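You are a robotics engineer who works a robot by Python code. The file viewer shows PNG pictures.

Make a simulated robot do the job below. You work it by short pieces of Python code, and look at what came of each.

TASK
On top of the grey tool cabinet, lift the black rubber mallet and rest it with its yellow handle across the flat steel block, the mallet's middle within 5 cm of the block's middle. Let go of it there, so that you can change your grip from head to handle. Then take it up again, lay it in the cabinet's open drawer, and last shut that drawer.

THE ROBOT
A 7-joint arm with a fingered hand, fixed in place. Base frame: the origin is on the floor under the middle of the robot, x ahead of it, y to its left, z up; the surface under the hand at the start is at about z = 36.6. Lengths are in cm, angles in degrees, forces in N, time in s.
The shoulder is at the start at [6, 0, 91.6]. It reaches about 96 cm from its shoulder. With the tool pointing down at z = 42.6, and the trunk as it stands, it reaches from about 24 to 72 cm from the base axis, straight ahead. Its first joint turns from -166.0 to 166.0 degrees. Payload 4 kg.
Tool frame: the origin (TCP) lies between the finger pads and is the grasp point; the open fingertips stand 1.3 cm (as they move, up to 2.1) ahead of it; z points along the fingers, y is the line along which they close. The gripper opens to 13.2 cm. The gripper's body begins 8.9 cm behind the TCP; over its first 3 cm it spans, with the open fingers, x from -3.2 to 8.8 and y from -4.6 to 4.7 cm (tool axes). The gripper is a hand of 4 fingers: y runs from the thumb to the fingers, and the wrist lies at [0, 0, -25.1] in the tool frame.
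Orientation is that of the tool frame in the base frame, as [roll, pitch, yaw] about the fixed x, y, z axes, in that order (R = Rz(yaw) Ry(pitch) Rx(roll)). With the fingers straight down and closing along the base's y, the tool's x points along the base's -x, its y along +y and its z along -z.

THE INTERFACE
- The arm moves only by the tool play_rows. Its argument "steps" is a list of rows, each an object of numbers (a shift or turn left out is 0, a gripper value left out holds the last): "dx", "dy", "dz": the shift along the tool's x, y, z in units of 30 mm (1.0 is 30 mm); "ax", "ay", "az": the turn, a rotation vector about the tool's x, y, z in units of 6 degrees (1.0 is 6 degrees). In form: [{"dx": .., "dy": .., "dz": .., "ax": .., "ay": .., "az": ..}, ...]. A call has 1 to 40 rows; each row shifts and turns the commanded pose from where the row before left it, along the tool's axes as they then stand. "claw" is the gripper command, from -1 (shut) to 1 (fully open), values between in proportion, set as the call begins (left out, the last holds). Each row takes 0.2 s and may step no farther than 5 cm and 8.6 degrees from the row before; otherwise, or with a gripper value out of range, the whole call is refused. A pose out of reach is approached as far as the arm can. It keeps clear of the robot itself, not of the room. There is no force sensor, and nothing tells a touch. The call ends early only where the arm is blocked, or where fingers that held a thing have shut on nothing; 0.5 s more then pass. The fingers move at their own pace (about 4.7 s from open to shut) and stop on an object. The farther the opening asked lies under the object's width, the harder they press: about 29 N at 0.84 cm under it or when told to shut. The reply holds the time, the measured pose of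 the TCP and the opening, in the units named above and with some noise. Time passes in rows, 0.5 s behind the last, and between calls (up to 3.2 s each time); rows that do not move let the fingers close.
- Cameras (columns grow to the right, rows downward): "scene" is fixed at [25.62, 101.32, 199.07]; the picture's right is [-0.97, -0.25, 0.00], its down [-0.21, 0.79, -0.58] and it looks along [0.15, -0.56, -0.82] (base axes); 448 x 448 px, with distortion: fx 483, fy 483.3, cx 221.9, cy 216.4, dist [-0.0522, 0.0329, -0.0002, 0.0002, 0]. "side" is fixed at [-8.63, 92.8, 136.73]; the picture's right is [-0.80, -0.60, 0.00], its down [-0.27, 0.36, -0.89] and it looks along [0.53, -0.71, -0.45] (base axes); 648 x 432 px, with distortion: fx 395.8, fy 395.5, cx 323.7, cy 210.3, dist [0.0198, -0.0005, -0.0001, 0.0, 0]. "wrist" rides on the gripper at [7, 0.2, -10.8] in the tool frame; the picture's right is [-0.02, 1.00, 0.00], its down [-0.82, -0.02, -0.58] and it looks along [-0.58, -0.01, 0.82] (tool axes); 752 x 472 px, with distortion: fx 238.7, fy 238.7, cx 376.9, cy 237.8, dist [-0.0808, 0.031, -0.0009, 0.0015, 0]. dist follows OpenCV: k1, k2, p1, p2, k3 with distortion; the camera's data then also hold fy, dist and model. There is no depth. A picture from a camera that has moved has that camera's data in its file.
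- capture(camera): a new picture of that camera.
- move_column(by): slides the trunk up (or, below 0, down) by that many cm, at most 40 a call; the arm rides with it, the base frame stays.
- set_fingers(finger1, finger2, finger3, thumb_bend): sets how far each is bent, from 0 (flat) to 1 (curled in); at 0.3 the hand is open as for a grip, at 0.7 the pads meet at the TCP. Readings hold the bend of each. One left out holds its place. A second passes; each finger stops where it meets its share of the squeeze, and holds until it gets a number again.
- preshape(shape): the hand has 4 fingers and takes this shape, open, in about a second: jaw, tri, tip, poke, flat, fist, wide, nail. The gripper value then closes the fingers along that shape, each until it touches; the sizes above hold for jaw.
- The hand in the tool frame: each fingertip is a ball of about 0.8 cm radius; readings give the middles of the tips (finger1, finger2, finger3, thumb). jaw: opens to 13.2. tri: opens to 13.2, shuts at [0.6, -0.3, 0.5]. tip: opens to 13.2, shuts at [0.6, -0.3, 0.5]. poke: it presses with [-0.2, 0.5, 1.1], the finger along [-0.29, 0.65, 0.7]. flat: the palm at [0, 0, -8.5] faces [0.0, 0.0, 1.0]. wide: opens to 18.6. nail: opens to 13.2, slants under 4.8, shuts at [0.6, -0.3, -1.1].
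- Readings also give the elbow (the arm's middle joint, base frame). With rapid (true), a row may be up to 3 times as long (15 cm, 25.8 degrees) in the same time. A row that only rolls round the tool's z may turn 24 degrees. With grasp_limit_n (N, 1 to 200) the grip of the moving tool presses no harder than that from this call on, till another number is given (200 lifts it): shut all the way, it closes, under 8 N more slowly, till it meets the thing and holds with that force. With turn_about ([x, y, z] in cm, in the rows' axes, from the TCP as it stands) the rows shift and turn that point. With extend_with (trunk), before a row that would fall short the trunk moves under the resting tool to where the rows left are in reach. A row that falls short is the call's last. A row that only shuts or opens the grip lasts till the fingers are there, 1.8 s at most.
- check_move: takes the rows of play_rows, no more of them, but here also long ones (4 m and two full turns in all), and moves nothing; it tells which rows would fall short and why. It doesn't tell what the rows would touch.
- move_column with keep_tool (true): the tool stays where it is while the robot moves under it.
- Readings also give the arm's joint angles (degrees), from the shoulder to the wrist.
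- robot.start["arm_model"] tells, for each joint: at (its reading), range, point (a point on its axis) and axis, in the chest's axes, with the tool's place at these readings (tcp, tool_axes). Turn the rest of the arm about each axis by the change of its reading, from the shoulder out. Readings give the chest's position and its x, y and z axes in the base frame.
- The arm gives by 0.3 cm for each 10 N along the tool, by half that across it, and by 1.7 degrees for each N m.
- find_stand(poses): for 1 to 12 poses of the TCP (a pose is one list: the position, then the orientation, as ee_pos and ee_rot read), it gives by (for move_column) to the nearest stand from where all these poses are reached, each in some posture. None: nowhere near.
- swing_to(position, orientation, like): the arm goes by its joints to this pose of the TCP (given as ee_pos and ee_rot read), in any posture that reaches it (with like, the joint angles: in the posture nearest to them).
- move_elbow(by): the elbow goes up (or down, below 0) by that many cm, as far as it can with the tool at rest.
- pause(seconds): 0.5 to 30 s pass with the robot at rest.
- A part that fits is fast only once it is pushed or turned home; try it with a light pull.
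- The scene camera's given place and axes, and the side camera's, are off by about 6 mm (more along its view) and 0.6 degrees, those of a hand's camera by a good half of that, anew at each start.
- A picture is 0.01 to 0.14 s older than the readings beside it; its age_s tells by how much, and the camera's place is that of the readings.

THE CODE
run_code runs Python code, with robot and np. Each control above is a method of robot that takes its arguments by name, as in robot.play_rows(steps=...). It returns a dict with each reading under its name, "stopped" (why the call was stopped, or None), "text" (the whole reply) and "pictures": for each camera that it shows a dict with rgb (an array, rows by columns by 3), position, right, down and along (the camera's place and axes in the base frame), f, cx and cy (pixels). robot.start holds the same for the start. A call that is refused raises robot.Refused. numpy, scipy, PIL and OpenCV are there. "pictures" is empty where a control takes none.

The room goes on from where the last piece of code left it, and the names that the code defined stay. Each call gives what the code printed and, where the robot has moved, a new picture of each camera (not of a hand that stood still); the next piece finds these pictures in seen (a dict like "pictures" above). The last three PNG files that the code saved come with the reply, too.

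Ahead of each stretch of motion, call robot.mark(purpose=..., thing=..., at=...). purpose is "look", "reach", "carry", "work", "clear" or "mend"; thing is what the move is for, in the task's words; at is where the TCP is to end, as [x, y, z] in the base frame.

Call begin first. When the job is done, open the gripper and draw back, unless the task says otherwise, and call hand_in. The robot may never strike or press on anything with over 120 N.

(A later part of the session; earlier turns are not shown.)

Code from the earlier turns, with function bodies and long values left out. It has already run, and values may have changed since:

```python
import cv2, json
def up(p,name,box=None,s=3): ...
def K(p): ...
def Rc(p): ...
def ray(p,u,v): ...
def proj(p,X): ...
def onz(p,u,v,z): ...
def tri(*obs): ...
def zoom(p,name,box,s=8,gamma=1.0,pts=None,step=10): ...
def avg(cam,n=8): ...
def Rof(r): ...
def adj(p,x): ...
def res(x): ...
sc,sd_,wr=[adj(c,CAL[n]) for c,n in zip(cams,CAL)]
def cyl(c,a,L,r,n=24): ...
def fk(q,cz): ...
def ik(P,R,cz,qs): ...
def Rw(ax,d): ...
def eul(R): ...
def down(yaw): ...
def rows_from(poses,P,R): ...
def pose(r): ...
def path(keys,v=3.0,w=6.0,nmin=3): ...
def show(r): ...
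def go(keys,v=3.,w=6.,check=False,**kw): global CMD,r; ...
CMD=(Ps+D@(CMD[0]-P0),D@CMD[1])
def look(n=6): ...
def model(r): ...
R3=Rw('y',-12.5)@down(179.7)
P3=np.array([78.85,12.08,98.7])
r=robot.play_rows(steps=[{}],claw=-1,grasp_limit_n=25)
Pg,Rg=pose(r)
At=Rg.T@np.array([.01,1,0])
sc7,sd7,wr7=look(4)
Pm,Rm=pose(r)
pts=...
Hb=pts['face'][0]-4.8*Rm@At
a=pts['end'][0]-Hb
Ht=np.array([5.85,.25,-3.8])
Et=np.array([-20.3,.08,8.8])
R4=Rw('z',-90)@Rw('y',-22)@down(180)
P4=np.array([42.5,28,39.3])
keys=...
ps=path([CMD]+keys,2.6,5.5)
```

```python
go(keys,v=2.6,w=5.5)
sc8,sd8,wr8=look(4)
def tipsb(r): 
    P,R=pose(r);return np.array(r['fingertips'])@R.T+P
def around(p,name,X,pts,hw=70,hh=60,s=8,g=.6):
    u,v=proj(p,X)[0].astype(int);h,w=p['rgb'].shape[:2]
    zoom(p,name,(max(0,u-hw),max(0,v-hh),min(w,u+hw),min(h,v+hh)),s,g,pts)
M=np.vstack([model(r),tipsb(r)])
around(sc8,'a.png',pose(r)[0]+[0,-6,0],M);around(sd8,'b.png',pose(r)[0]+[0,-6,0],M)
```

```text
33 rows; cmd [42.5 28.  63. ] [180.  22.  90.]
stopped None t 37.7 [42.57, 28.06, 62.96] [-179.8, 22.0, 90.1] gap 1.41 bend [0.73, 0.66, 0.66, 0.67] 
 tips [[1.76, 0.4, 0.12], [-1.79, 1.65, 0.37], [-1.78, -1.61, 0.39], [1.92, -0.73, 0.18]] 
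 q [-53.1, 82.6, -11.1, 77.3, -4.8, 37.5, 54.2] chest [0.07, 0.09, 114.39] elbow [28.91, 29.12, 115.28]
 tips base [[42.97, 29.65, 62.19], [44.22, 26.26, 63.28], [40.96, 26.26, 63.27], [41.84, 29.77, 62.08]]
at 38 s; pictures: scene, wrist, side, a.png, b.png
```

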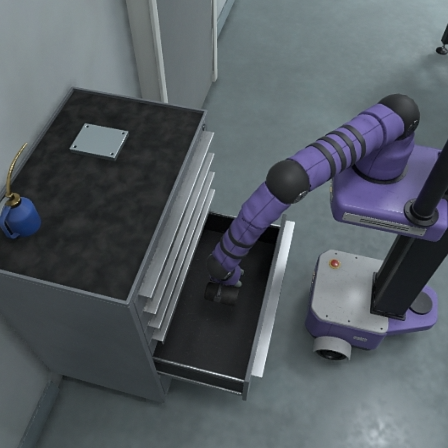

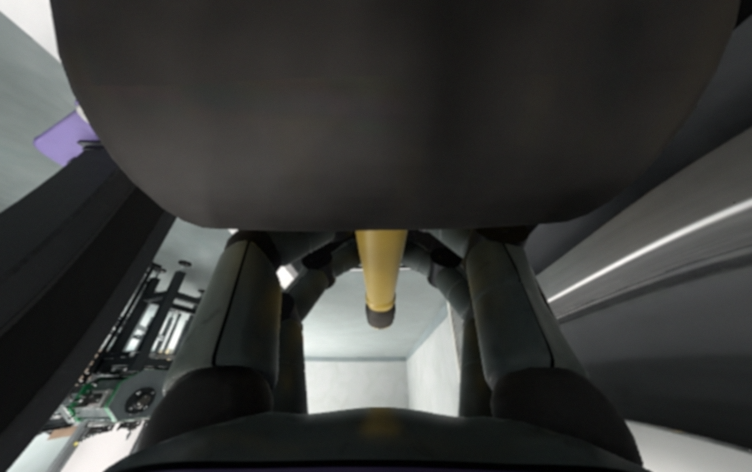

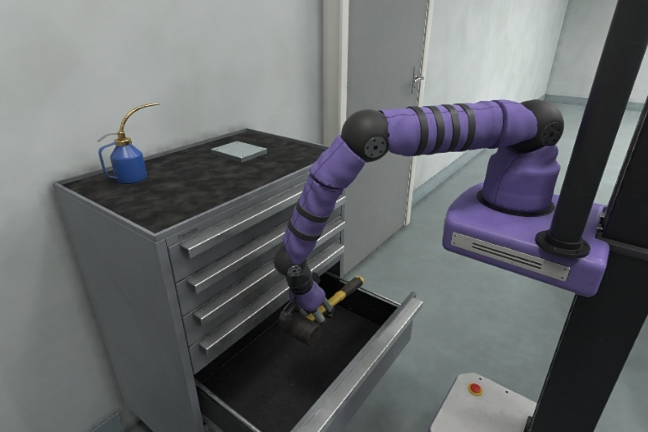

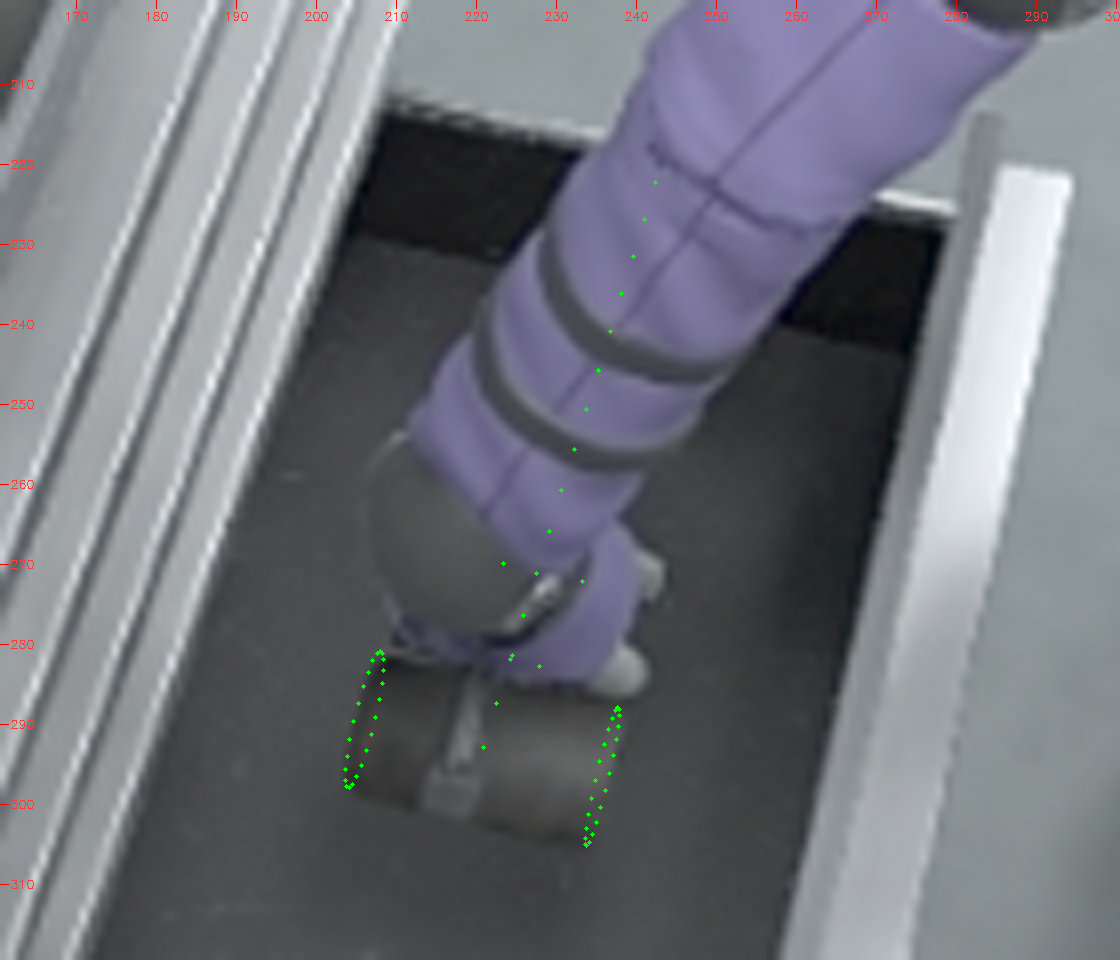

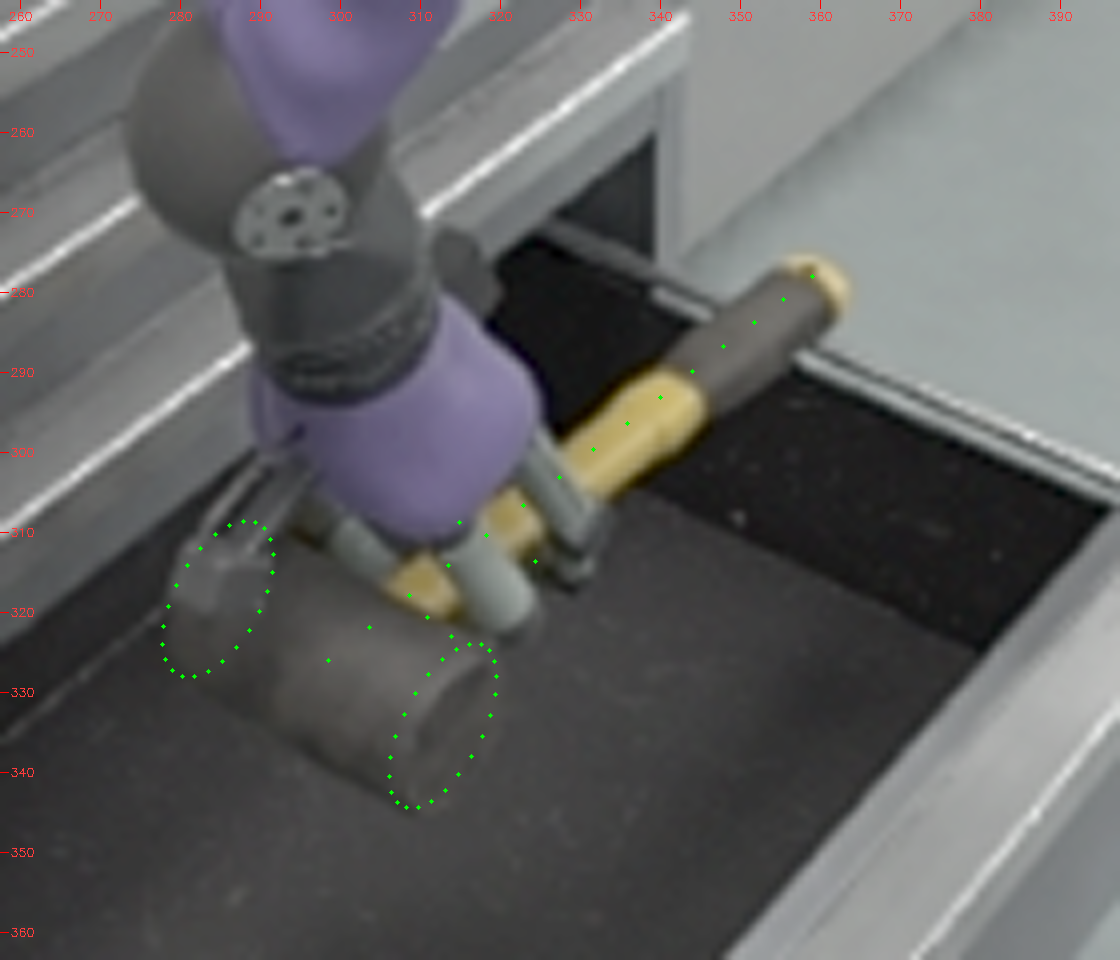

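```python
xs,ys=np.meshgrid(np.arange(41,56,.12),np.arange(0,50,.12))
def warp(p,z):
    uv=proj(p,np.c_[xs.ravel(),ys.ravel(),np.full(xs.size,z)]).astype(np.float32).reshape(*xs.shape,2)
    g=p['rgb'].astype(np.float32).mean(2);g=g-cv2.GaussianBlur(g,(0,0),2)
    return np.clip(cv2.remap(g,uv[...,0],uv[...,1],cv2.INTER_CUBIC),-4,8)
for z in np.arange(35,39.1,.4):
    a,b=warp(sc,z),warp(sd_,z);m=cv2.matchTemplate(a,b[8:-8,8:-8],cv2.TM_CCOEFF_NORMED)
    print(round(z,1),round(m[8,8],2),round(m.max(),2),(np.array(np.unravel_index(m.argmax(),m.shape))-8)*.12)
r=robot.move_column(by=-20);show(r);CMD=(CMD[0]+[0,0,-20],CMD[1])
sc8,sd8,wr8=look(4)
M=np.vstack([model(r),tipsb(r)])
around(sc8,'a.png',pose(r)[0]+[0,-6,0],M,g=.5);around(sd8,'b.png',pose(r)[0]+[0,-6,0],M,g=.5)
```

```text
35.0 -0.08 0.3 [ 0.36 -0.6 ]
35.4 -0.03 0.31 [ 0.36 -0.48]
35.8 0.14 0.38 [ 0.24 -0.24]
36.2 0.36 0.47 [ 0.12 -0.12]
36.6 0.5 0.54 [0.12 0.  ]
37.0 0.45 0.6 [0.   0.24]
37.4 0.26 0.63 [0.   0.36]
37.8 0.07 0.64 [-0.12  0.6 ]
38.2 -0.03 0.63 [-0.24  0.72]
38.6 -0.05 0.62 [-0.24  0.96]
39.0 -0.04 0.56 [-0.36  0.96]
stopped None t 40.6 [42.61, 28.19, 43.07] [-179.8, 22.0, 90.1] gap 1.41 bend [0.73, 0.66, 0.66, 0.67] 
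 tips [[1.76, 0.4, 0.12], [-1.79, 1.65, 0.37], [-1.78, -1.61, 0.39], [1.92, -0.73, 0.18]] 
 q [-53.4, 82.5, -11.5, 77.3, -4.1, 37.6, 53.7] chest [0.09, 0.08, 94.39] elbow [28.55, 29.3, 95.18]
 tips base [[43.01, 29.78, 42.3], [44.26, 26.39, 43.39], [41.0, 26.39, 43.38], [41.88, 29.9, 42.19]]
at 41 s; pictures: scene, wrist, side, a.png, b.png
```

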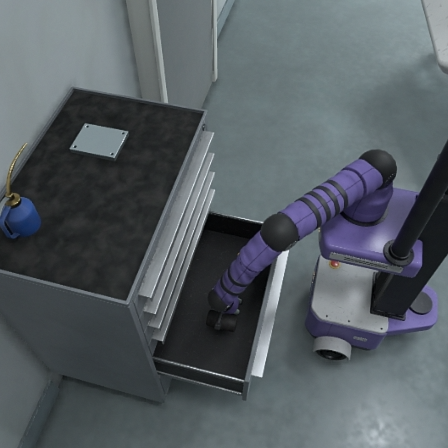

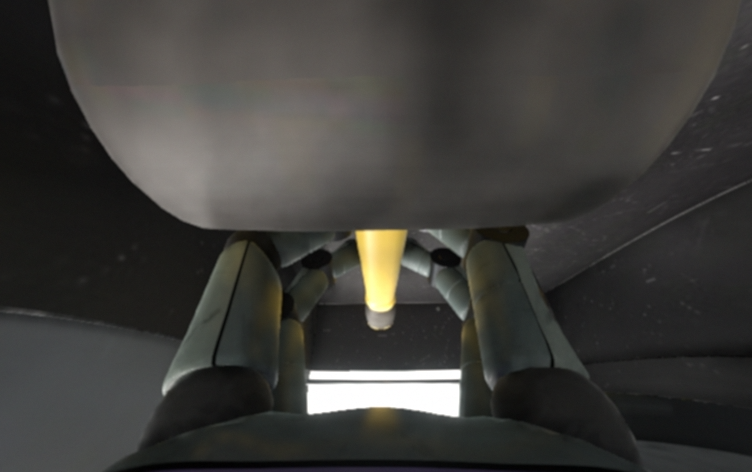

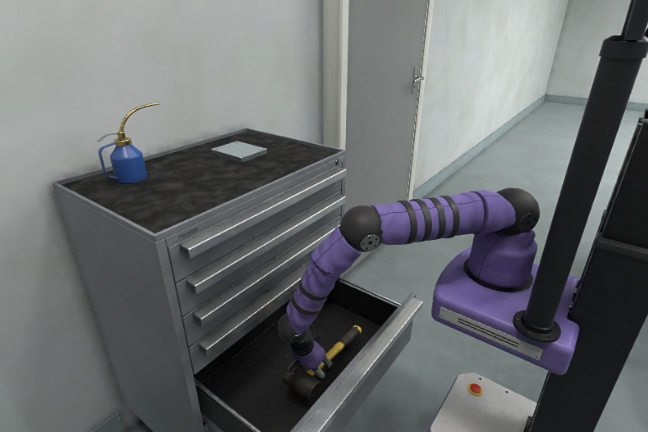

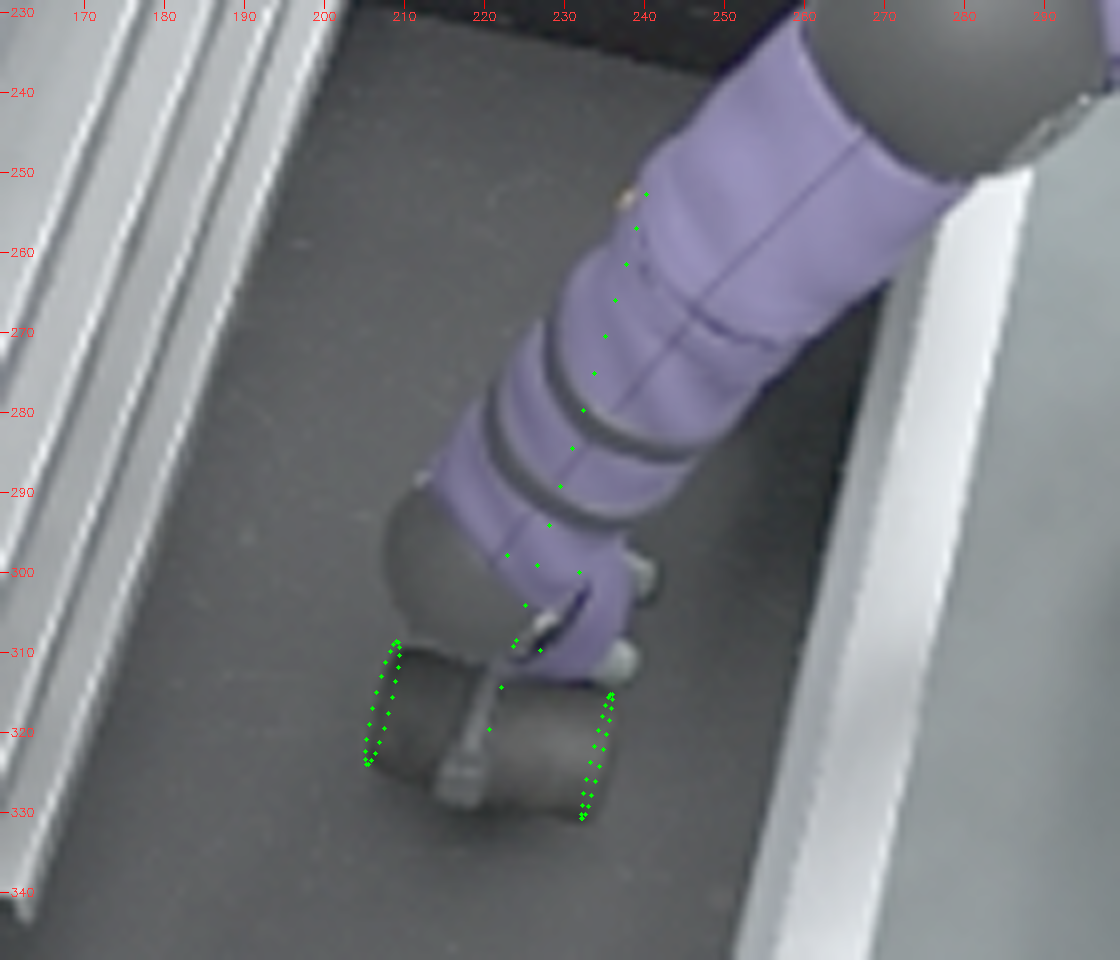

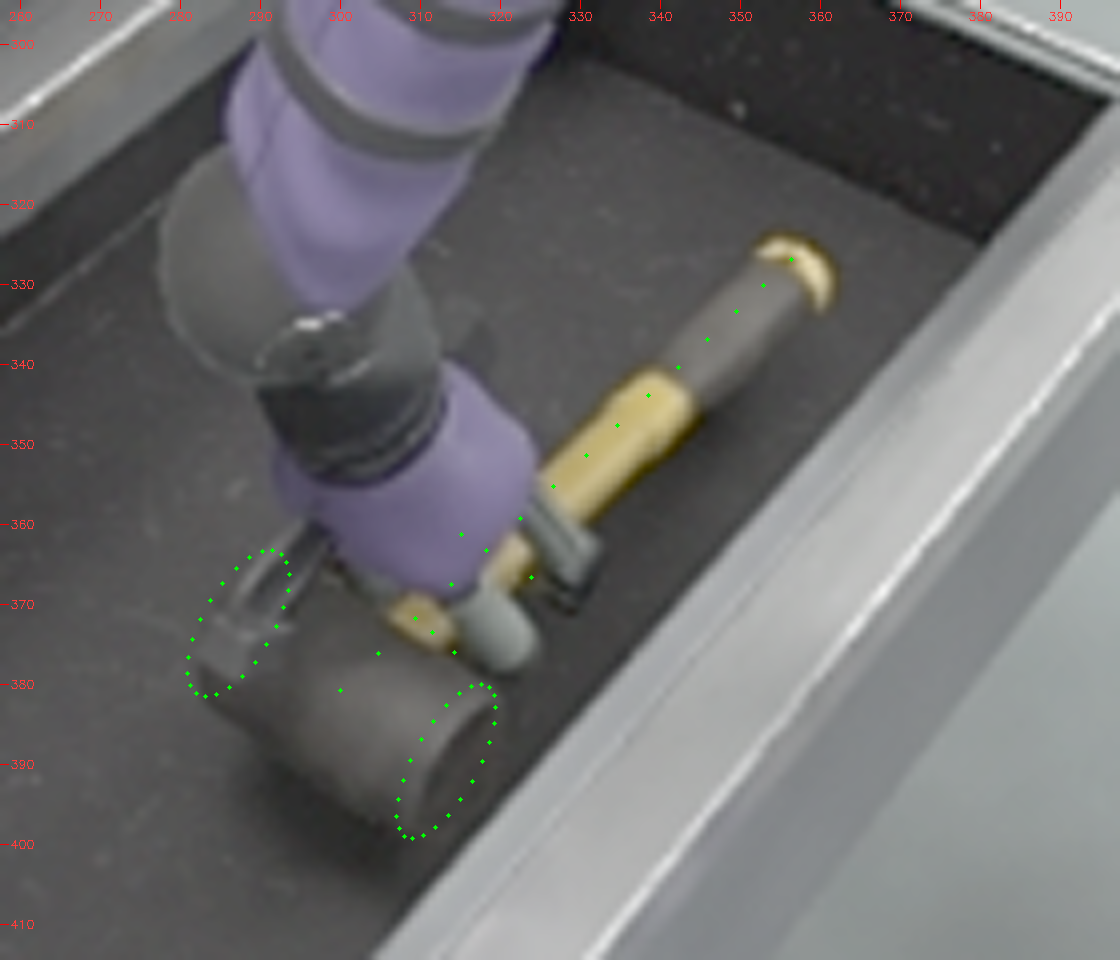

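```python
P4=np.array([42.5,28,38.6])
robot.mark(purpose="carry",thing="black rubber mallet",at=P4.tolist())
go([(P4,R4)],v=1.1)
sc9,sd9,wr9=look(4)
M=np.vstack([model(r),tipsb(r)])
around(sd9,'b.png',pose(r)[0]+[0,-6,0],M,g=.5)
F=np.array([[x,-4.5,z] for x in np.arange(34,54,2) for z in (36.6,)])
zoom(wr9,'c.png',(280,210,490,400),5,.7,F)
zoom(wr8,'a.png',(280,210,490,400),5,.7,F)
```

```text
7 rows; cmd [42.5 28.  38.6] [180.  22.  90.]
stopped None t 42.5 [42.58, 28.17, 38.63] [-179.8, 22.0, 90.1] gap 1.41 bend [0.73, 0.66, 0.66, 0.67] 
 tips [[1.76, 0.4, 0.12], [-1.79, 1.65, 0.37], [-1.78, -1.61, 0.39], [1.92, -0.73, 0.18]] 
 q [-53.0, 89.3, -11.3, 70.5, -3.7, 37.7, 54.3] chest [0.08, 0.08, 94.38] elbow [28.7, 29.11, 91.27]
 tips base [[42.98, 29.76, 37.86], [44.23, 26.37, 38.95], [40.97, 26.37, 38.94], [41.85, 29.88, 37.75]]
at 42 s; pictures: scene, wrist, side, b.png, c.png, a.png
```

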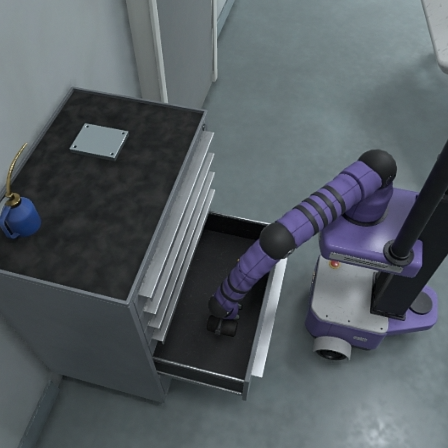

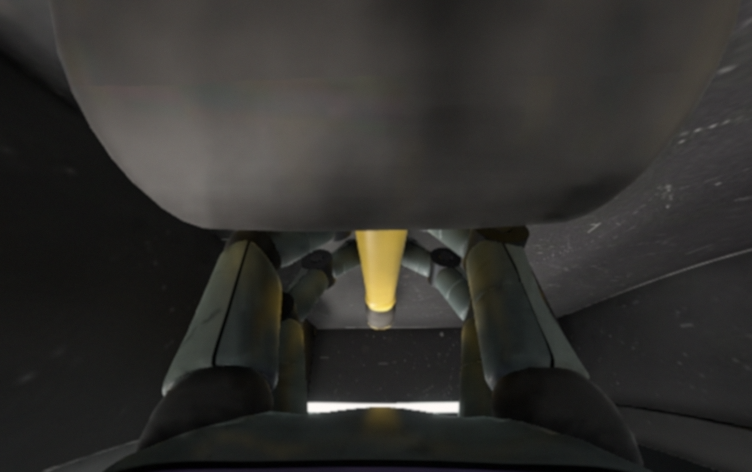

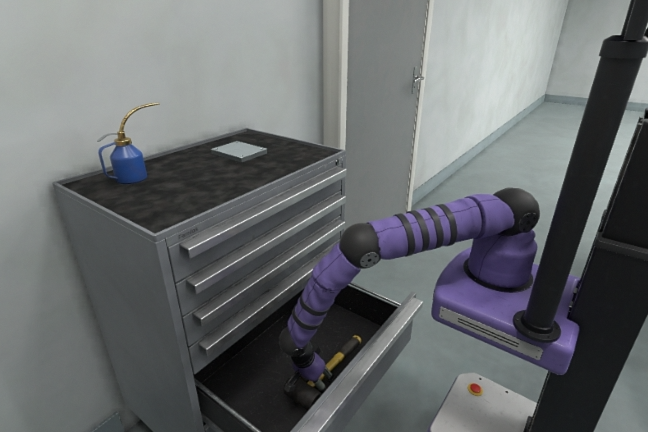

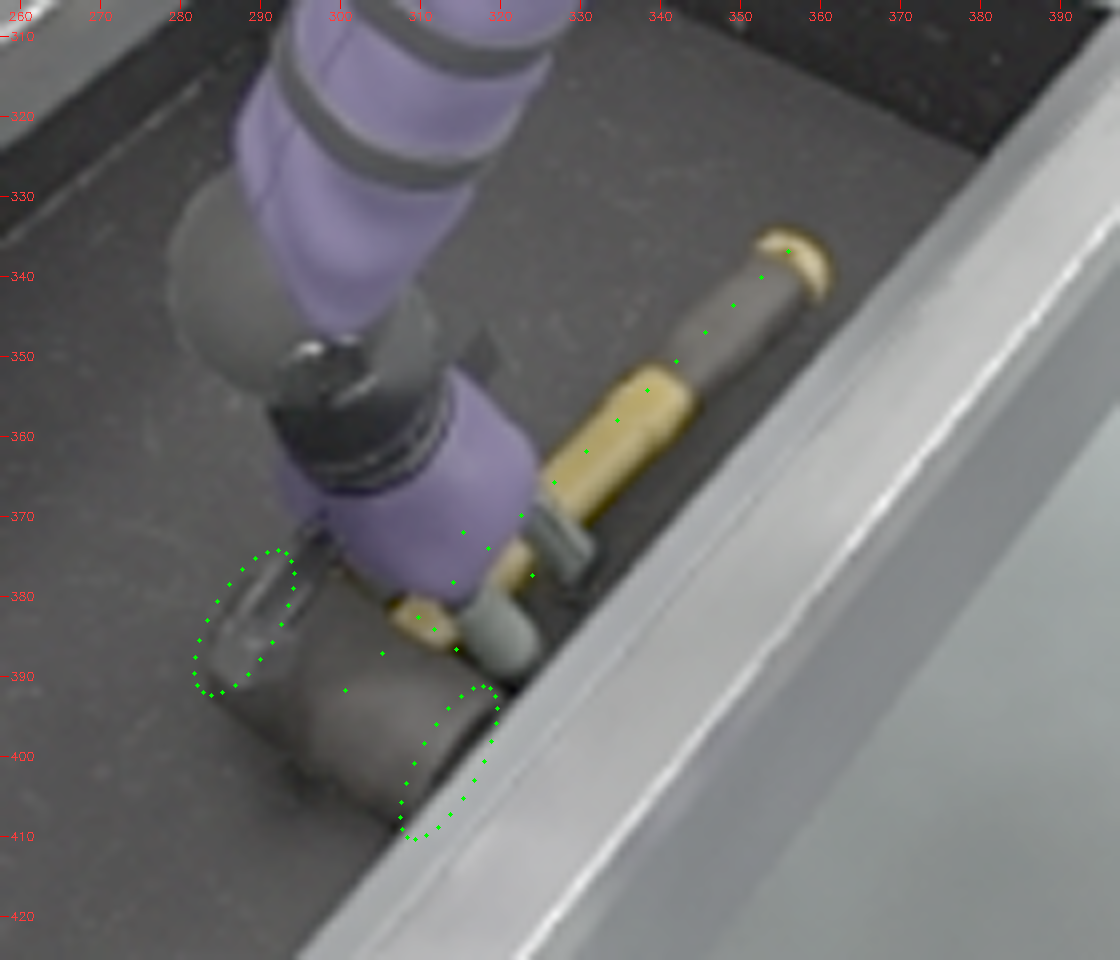

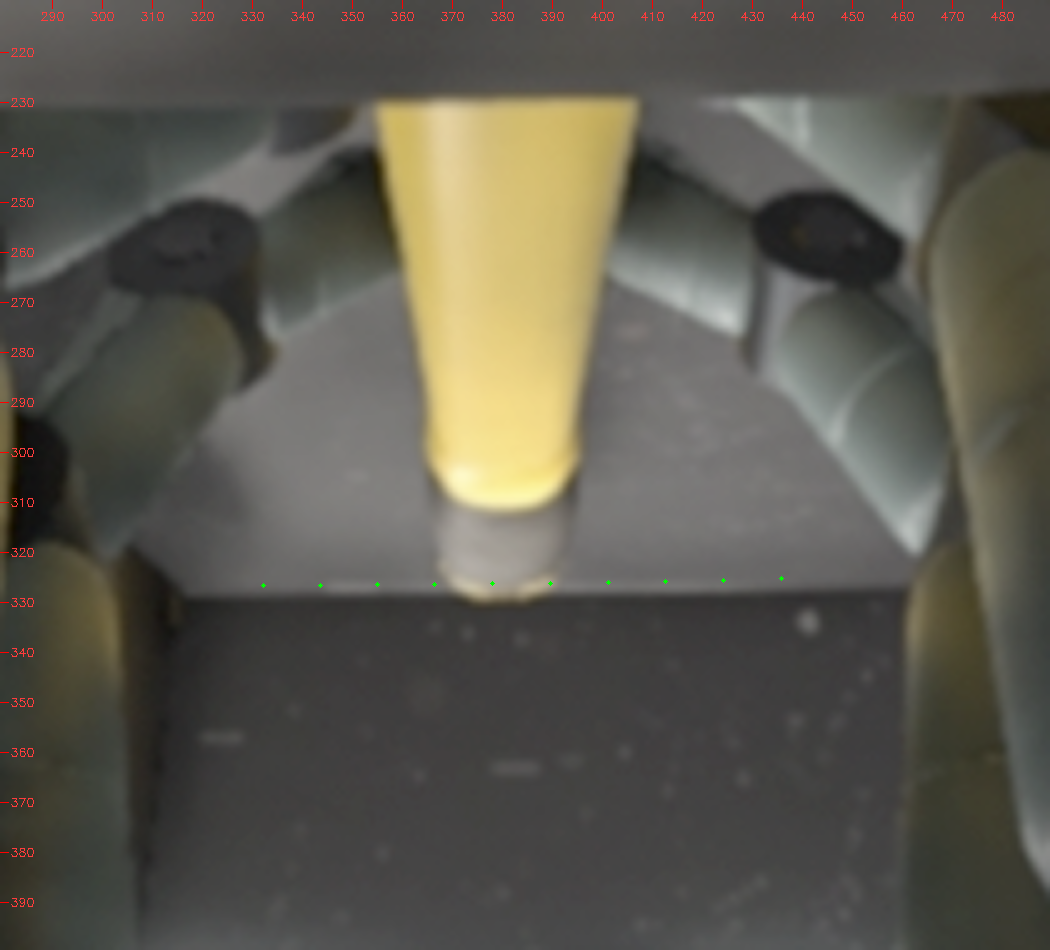

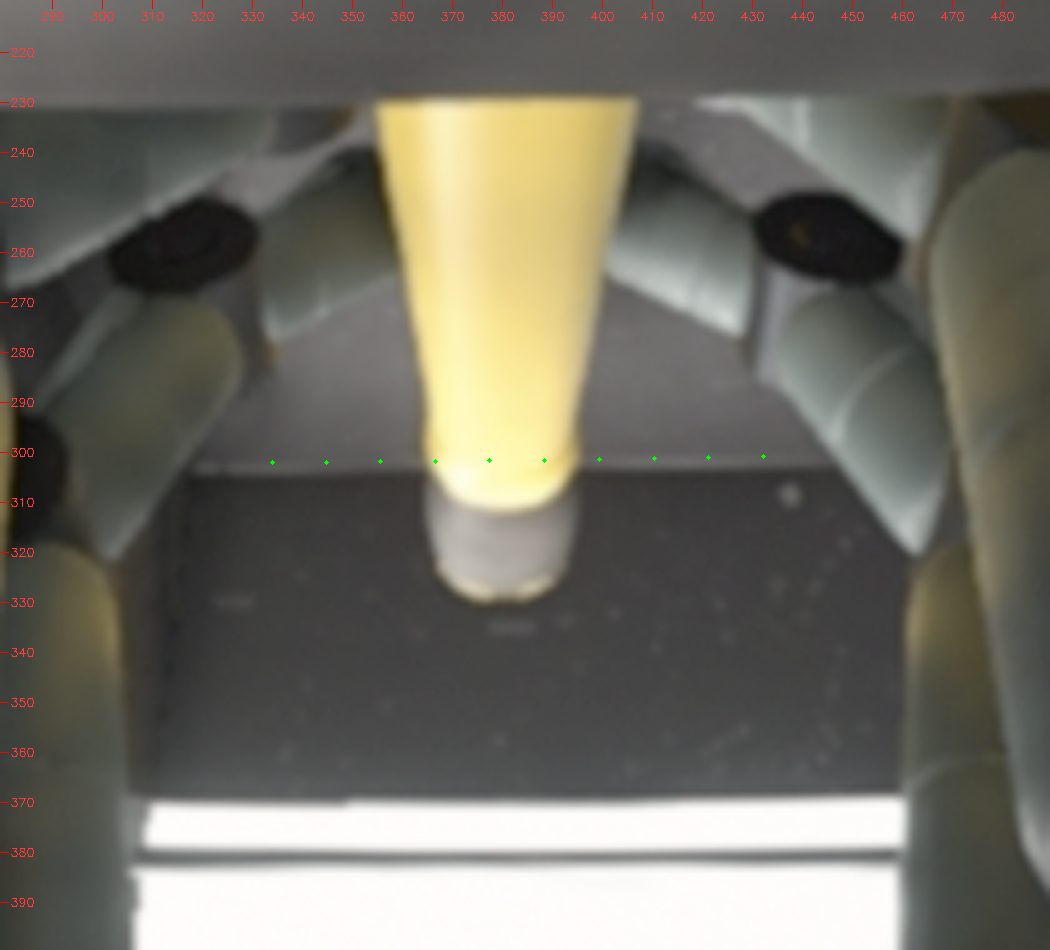

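```python
robot.mark(purpose="clear",thing="black rubber mallet",at=[42.5,28,46])
r=robot.play_rows(steps=[{}],claw=-0.33);show(r)
if r['finger_gap']>3.8: go([(np.array([42.5,28,46.]),R4)],v=2.2)
scA,sdA,wrA=look(4)
around(sdA,'b.png',[42.5,22,39],None,g=.5)
for yy,t in((30,35),(34,35),(34,40)):
    R5=Rw('y',-t)@down(180)
    keys=[(np.array([41,28.5,57.]),Rw('z',-75)@Rw('y',-22)@down(180)),(np.array([33,(28+yy)/2,63.]),Rw('z',-45)@Rw('y',-25)@down(180)),(np.array([22,yy-.5,61.]),Rw('z',-10)@Rw('y',-t+3)@down(180)),(np.array([19.5,yy,53.5]),R5)]
    ps=path([CMD]+keys,3,7)+[(np.array([x,yy,53.3]),R5) for x in (25,30,35,40,45,50,54)]
    print(yy,t,len(ps),robot.check_move(steps=rows_from(ps,*CMD))['text'])
    q=np.array(r['joint angles'])
    for i,(p,R) in enumerate(ps):
        q,e=ik(p,R,94.4,q)
        if i%4==0 or i>len(ps)-9: print('  ',p.round(),q.round(),fk(q,94.4)[2][[3,5]].round().tolist())
```

```text
stopped None t 45.0 [42.62, 28.11, 38.77] [179.9, 21.8, 90.0] gap 4.63 bend [0.57, 0.56, 0.56, 0.56] 
 tips [[1.78, 3.06, 0.48], [-1.76, 3.16, 0.44], [-1.79, -3.14, 0.52], [1.83, -3.12, 0.49]] 
 q [-53.0, 89.0, -11.3, 70.9, -3.7, 37.3, 54.3] chest [0.05, 0.05, 94.39] elbow [28.81, 29.21, 90.97]
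 tips base [[45.68, 29.59, 37.67], [45.78, 26.31, 39.02], [39.48, 26.25, 38.95], [39.5, 29.63, 37.63]]
6 rows; cmd [42.5 28.  46. ] [180.  22.  90.]
stopped None t 46.6 [42.58, 28.05, 45.87] [180.0, 21.8, 90.0] gap 4.53 bend [0.56, 0.56, 0.57, 0.56] 
 tips [[1.79, 3.13, 0.61], [-1.8, 3.05, 0.48], [-1.76, -3.02, 0.6], [1.83, -3.03, 0.53]] 
 q [-53.7, 78.1, -11.8, 81.6, -4.1, 37.4, 53.0] chest [0.07, 0.06, 94.38] elbow [28.59, 29.38, 98.45]
 tips base [[45.71, 29.49, 44.64], [45.63, 26.2, 46.09], [39.56, 26.19, 45.97], [39.55, 29.55, 44.7]]
30 35 26 every row is in reach
fingertips at the last pose, as now bent (base frame): [[52.9, 33.2, 51.8], [55.8, 33.1, 53.9], [55.8, 27.1, 53.9], [52.9, 27.1, 51.9]]
   [42. 28. 47.] [-54.  77. -12.  83.  -4.  38.  53.] [[28.0, 29.0, 99.0], [42.0, 37.0, 70.0]]
   [41. 28. 57.] [-58.  62. -13.  97. -11.  36.  46.] [[25.0, 29.0, 109.0], [39.0, 38.0, 80.0]]
   [34. 29. 63.] [-74.  49. -17. 116. -23.  26.  43.] [[16.0, 29.0, 116.0], [27.0, 37.0, 86.0]]
   [26. 29. 62.] [-101.   52.  -29.  130.  -34.   11.   48.] [[2.0, 31.0, 115.0], [15.0, 34.0, 84.0]]
   [20. 30. 56.] [-128.   72.  -37.  133.  -31.   -6.   52.] [[-14.0, 30.0, 103.0], [6.0, 30.0, 77.0]]
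   [20. 30. 53.] [-130.   77.  -36.  131.  -29.   -8.   53.] [[-16.0, 30.0, 100.0], [5.0, 30.0, 74.0]]
   [25. 30. 53.] [-124.   81.  -41.  130.  -31.  -15.   50.] [[-13.0, 32.0, 98.0], [11.0, 30.0, 74.0]]
   [30. 30. 53.] [-118.   83.  -44.  128.  -33.  -20.   47.] [[-9.0, 34.0, 96.0], [16.0, 30.0, 74.0]]
   [35. 30. 53.] [-111.   86.  -48.  125.  -36.  -23.   45.] [[-5.0, 36.0, 95.0], [21.0, 30.0, 74.0]]
   [40. 30. 53.] [-104.   87.  -50.  121.  -39.  -25.   43.] [[-0.0, 37.0, 94.0], [26.0, 30.0, 74.0]]
   [45. 30. 53.] [-97.  88. -52. 115. -43. -26.  42.] [[5.0, 37.0, 94.0], [31.0, 30.0, 74.0]]
   [50. 30. 53.] [-89.  88. -53. 109. -47. -25.  42.] [[10.0, 37.0, 94.0], [36.0, 30.0, 74.0]]
   [54. 30. 53.] [-83.  88. -53. 103. -52. -24.  43.] [[14.0, 36.0, 94.0], [40.0, 30.0, 74.0]]
34 35 26 every row is in reach
fingertips at the last pose, as now bent (base frame): [[53.0, 37.2, 51.8], [55.9, 37.1, 54.0], [55.8, 31.1, 54.0], [52.9, 31.1, 51.9]]
   [42. 28. 47.] [-54.  77. -12.  83.  -4.  37.  53.] [[28.0, 29.0, 99.0], [42.0, 37.0, 70.0]]
   [41. 28. 57.] [-58.  62. -13.  97. -11.  36.  46.] [[25.0, 29.0, 109.0], [39.0, 38.0, 80.0]]
   [34. 31. 63.] [-74.  50. -16. 113. -23.  29.  43.] [[16.0, 29.0, 115.0], [27.0, 39.0, 86.0]]
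   [26. 33. 62.] [-98.  51. -24. 124. -35.  17.  48.] [[3.0, 31.0, 115.0], [15.0, 37.0, 84.0]]
   [20. 34. 56.] [-123.   69.  -34.  126.  -37.    1.   55.] [[-11.0, 31.0, 105.0], [6.0, 34.0, 77.0]]
   [20. 34. 53.] [-125.   74.  -35.  124.  -35.   -1.   56.] [[-13.0, 31.0, 102.0], [5.0, 34.0, 74.0]]
   [25. 34. 53.] [-120.   77.  -39.  123.  -38.   -7.   53.] [[-10.0, 33.0, 100.0], [11.0, 34.0, 74.0]]
   [30. 34. 53.] [-115.   80.  -42.  122.  -40.  -12.   51.] [[-7.0, 35.0, 98.0], [16.0, 34.0, 74.0]]
   [35. 34. 53.] [-108.   82.  -45.  119.  -42.  -15.   48.] [[-3.0, 36.0, 97.0], [21.0, 34.0, 74.0]]
   [40. 34. 53.] [-101.   83.  -47.  115.  -45.  -17.   46.] [[1.0, 37.0, 97.0], [26.0, 34.0, 74.0]]
   [45. 34. 53.] [-94.  83. -48. 109. -49. -17.  45.] [[6.0, 37.0, 96.0], [31.0, 34.0, 74.0]]
   [50. 34. 53.] [-86.  83. -48. 103. -54. -16.  45.] [[11.0, 37.0, 96.0], [36.0, 34.0, 74.0]]
   [54. 34. 53.] [-79.  82. -46.  97. -59. -14.  45.] [[16.0, 36.0, 97.0], [40.0, 34.0, 74.0]]
34 40 26 every row is in reach
fingertips at the last pose, as now bent (base frame): [[53.1, 37.2, 51.7], [55.7, 37.1, 54.1], [55.7, 31.1, 54.1], [53.0, 31.1, 51.7]]
   [42. 28. 47.] [-54.  77. -12.  83.  -4.  37.  53.] [[28.0, 29.0, 99.0], [42.0, 37.0, 70.0]]
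   [41. 28. 57.] [-58.  62. -13.  98. -11.  35.  46.] [[25.0, 29.0, 109.0], [39.0, 38.0, 80.0]]
   [34. 31. 63.] [-74.  50. -16. 114. -23.  29.  43.] [[15.0, 29.0, 115.0], [27.0, 39.0, 86.0]]
   [26. 33. 62.] [-101.   53.  -26.  123.  -35.   19.   50.] [[2.0, 31.0, 114.0], [13.0, 38.0, 84.0]]
   [20. 34. 56.] [-127.   72.  -35.  124.  -38.    5.   60.] [[-14.0, 30.0, 103.0], [4.0, 34.0, 75.0]]
   [20. 34. 54.] [-129.   77.  -35.  123.  -37.    3.   61.] [[-16.0, 30.0, 100.0], [3.0, 34.0, 73.0]]
   [25. 34. 53.] [-125.   81.  -40.  122.  -38.   -4.   59.] [[-13.0, 32.0, 97.0], [9.0, 34.0, 73.0]]
   [30. 34. 53.] [-120.   84.  -44.  121.  -40.  -10.   57.] [[-10.0, 33.0, 96.0], [14.0, 34.0, 73.0]]
   [35. 34. 53.] [-114.   87.  -48.  118.  -41.  -14.   54.] [[-7.0, 35.0, 94.0], [19.0, 34.0, 73.0]]
   [40. 34. 53.] [-108.   89.  -50.  115.  -43.  -17.   52.] [[-2.0, 36.0, 93.0], [24.0, 34.0, 73.0]]
   [45. 34. 53.] [-101.   90.  -53.  110.  -46.  -18.   51.] [[2.0, 37.0, 92.0], [29.0, 34.0, 73.0]]
   [50. 34. 53.] [-93.  90. -54. 104. -49. -18.  50.] [[7.0, 37.0, 92.0], [34.0, 34.0, 73.0]]
   [54. 34. 53.] [-87.  90. -54.  99. -53. -18.  50.] [[11.0, 37.0, 92.0], [38.0, 34.0, 73.0]]
at 47 s; pictures: scene, wrist, side, b.png
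```

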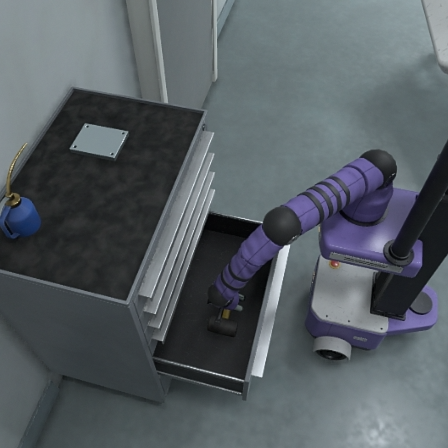

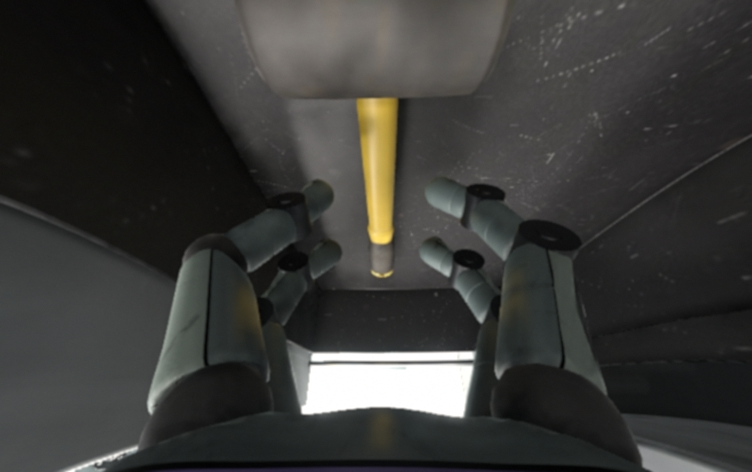

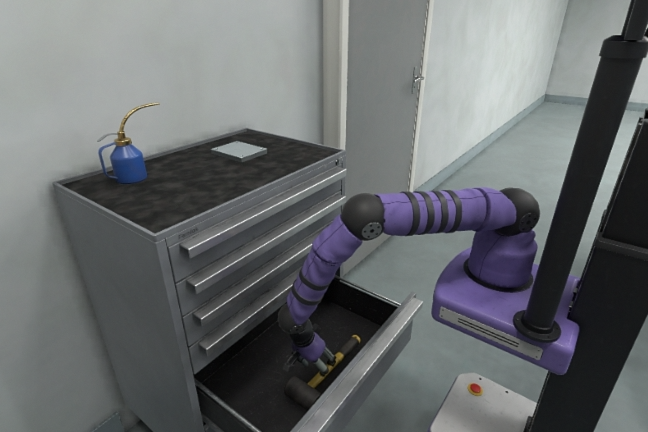

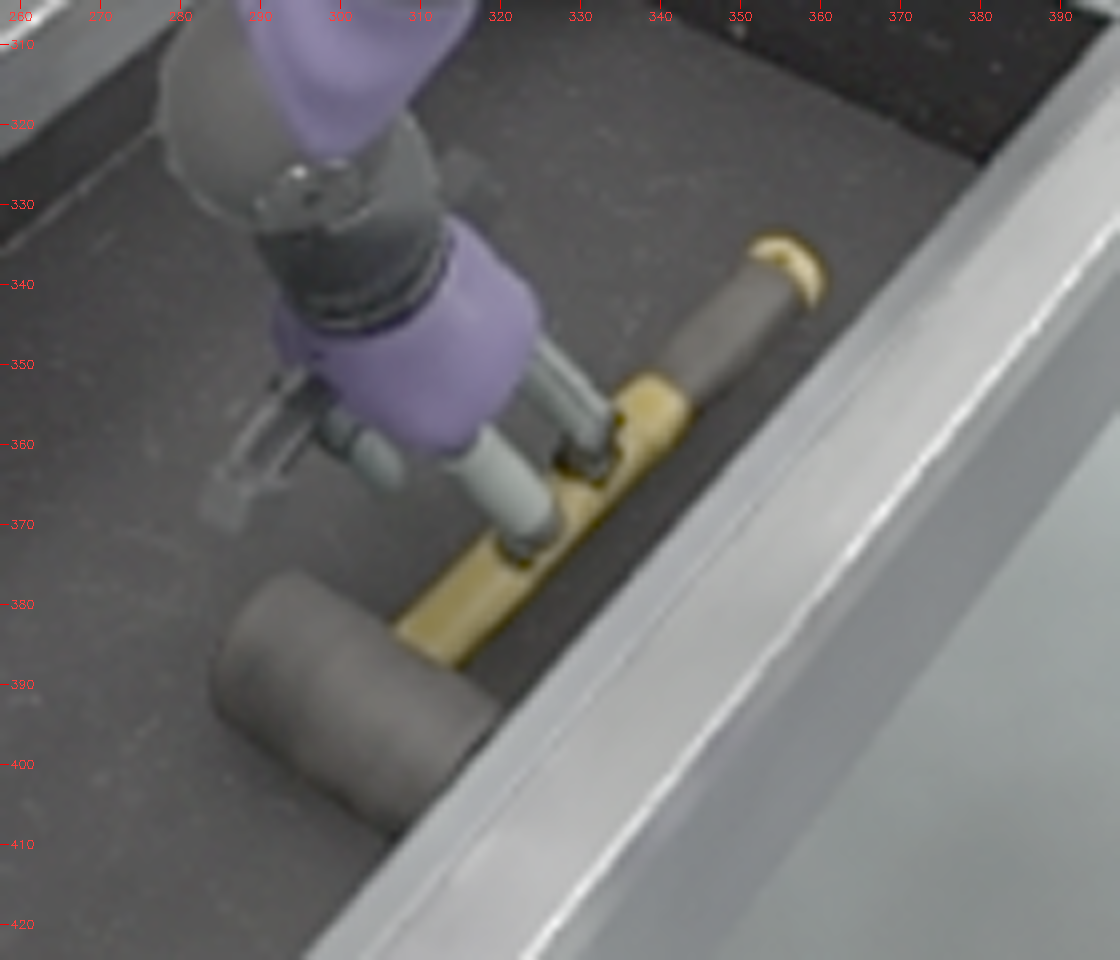

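```python
R5=Rw('y',-24)@down(180);P5=np.array([20.0,36,53.8])
robot.mark(purpose="reach",thing="open drawer",at=P5.tolist())
keys=[(np.array([41.3,29,56.]),Rw('z',-75)@Rw('y',-21)@down(180)),(np.array([33,32.5,62.5]),Rw('z',-45)@Rw('y',-20)@down(180)),(np.array([22.3,35.5,60.5]),Rw('z',-10)@Rw('y',-22)@down(180)),(P5,R5)]
go(keys,v=3,w=7)
scB,sdB,wrB=look(4)
L=np.array([[x,y,z] for y in np.arange(24,54.3,3) for x,z in((25.2,55.3),(25.2,53.1))])
M=np.vstack([L,tipsb(r)])
zoom(wrB,'c.png',(150,100,700,420),2.5,.8,M)
around(scB,'a.png',P5,M);around(sdB,'b.png',P5,M)
```

```text
18 rows; cmd [20.  36.  53.8] [180.  24. 180.]
stopped None t 51.2 [19.99, 36.14, 53.74] [-179.9, 24.3, -179.9] gap 4.52 bend [0.56, 0.56, 0.57, 0.56] 
 tips [[1.79, 3.13, 0.61], [-1.8, 3.05, 0.48], [-1.76, -3.02, 0.6], [1.83, -3.03, 0.53]] 
 q [-94.5, 60.4, -11.3, 122.5, -101.0, 14.7, 100.2] chest [0.06, 0.06, 94.44] elbow [3.85, 33.87, 109.36]
 tips base [[18.61, 39.27, 52.44], [21.82, 39.19, 54.04], [21.84, 33.12, 53.92], [18.54, 33.11, 52.51]]
at 51 s; pictures: scene, wrist, side, c.png, a.png, b.png
```

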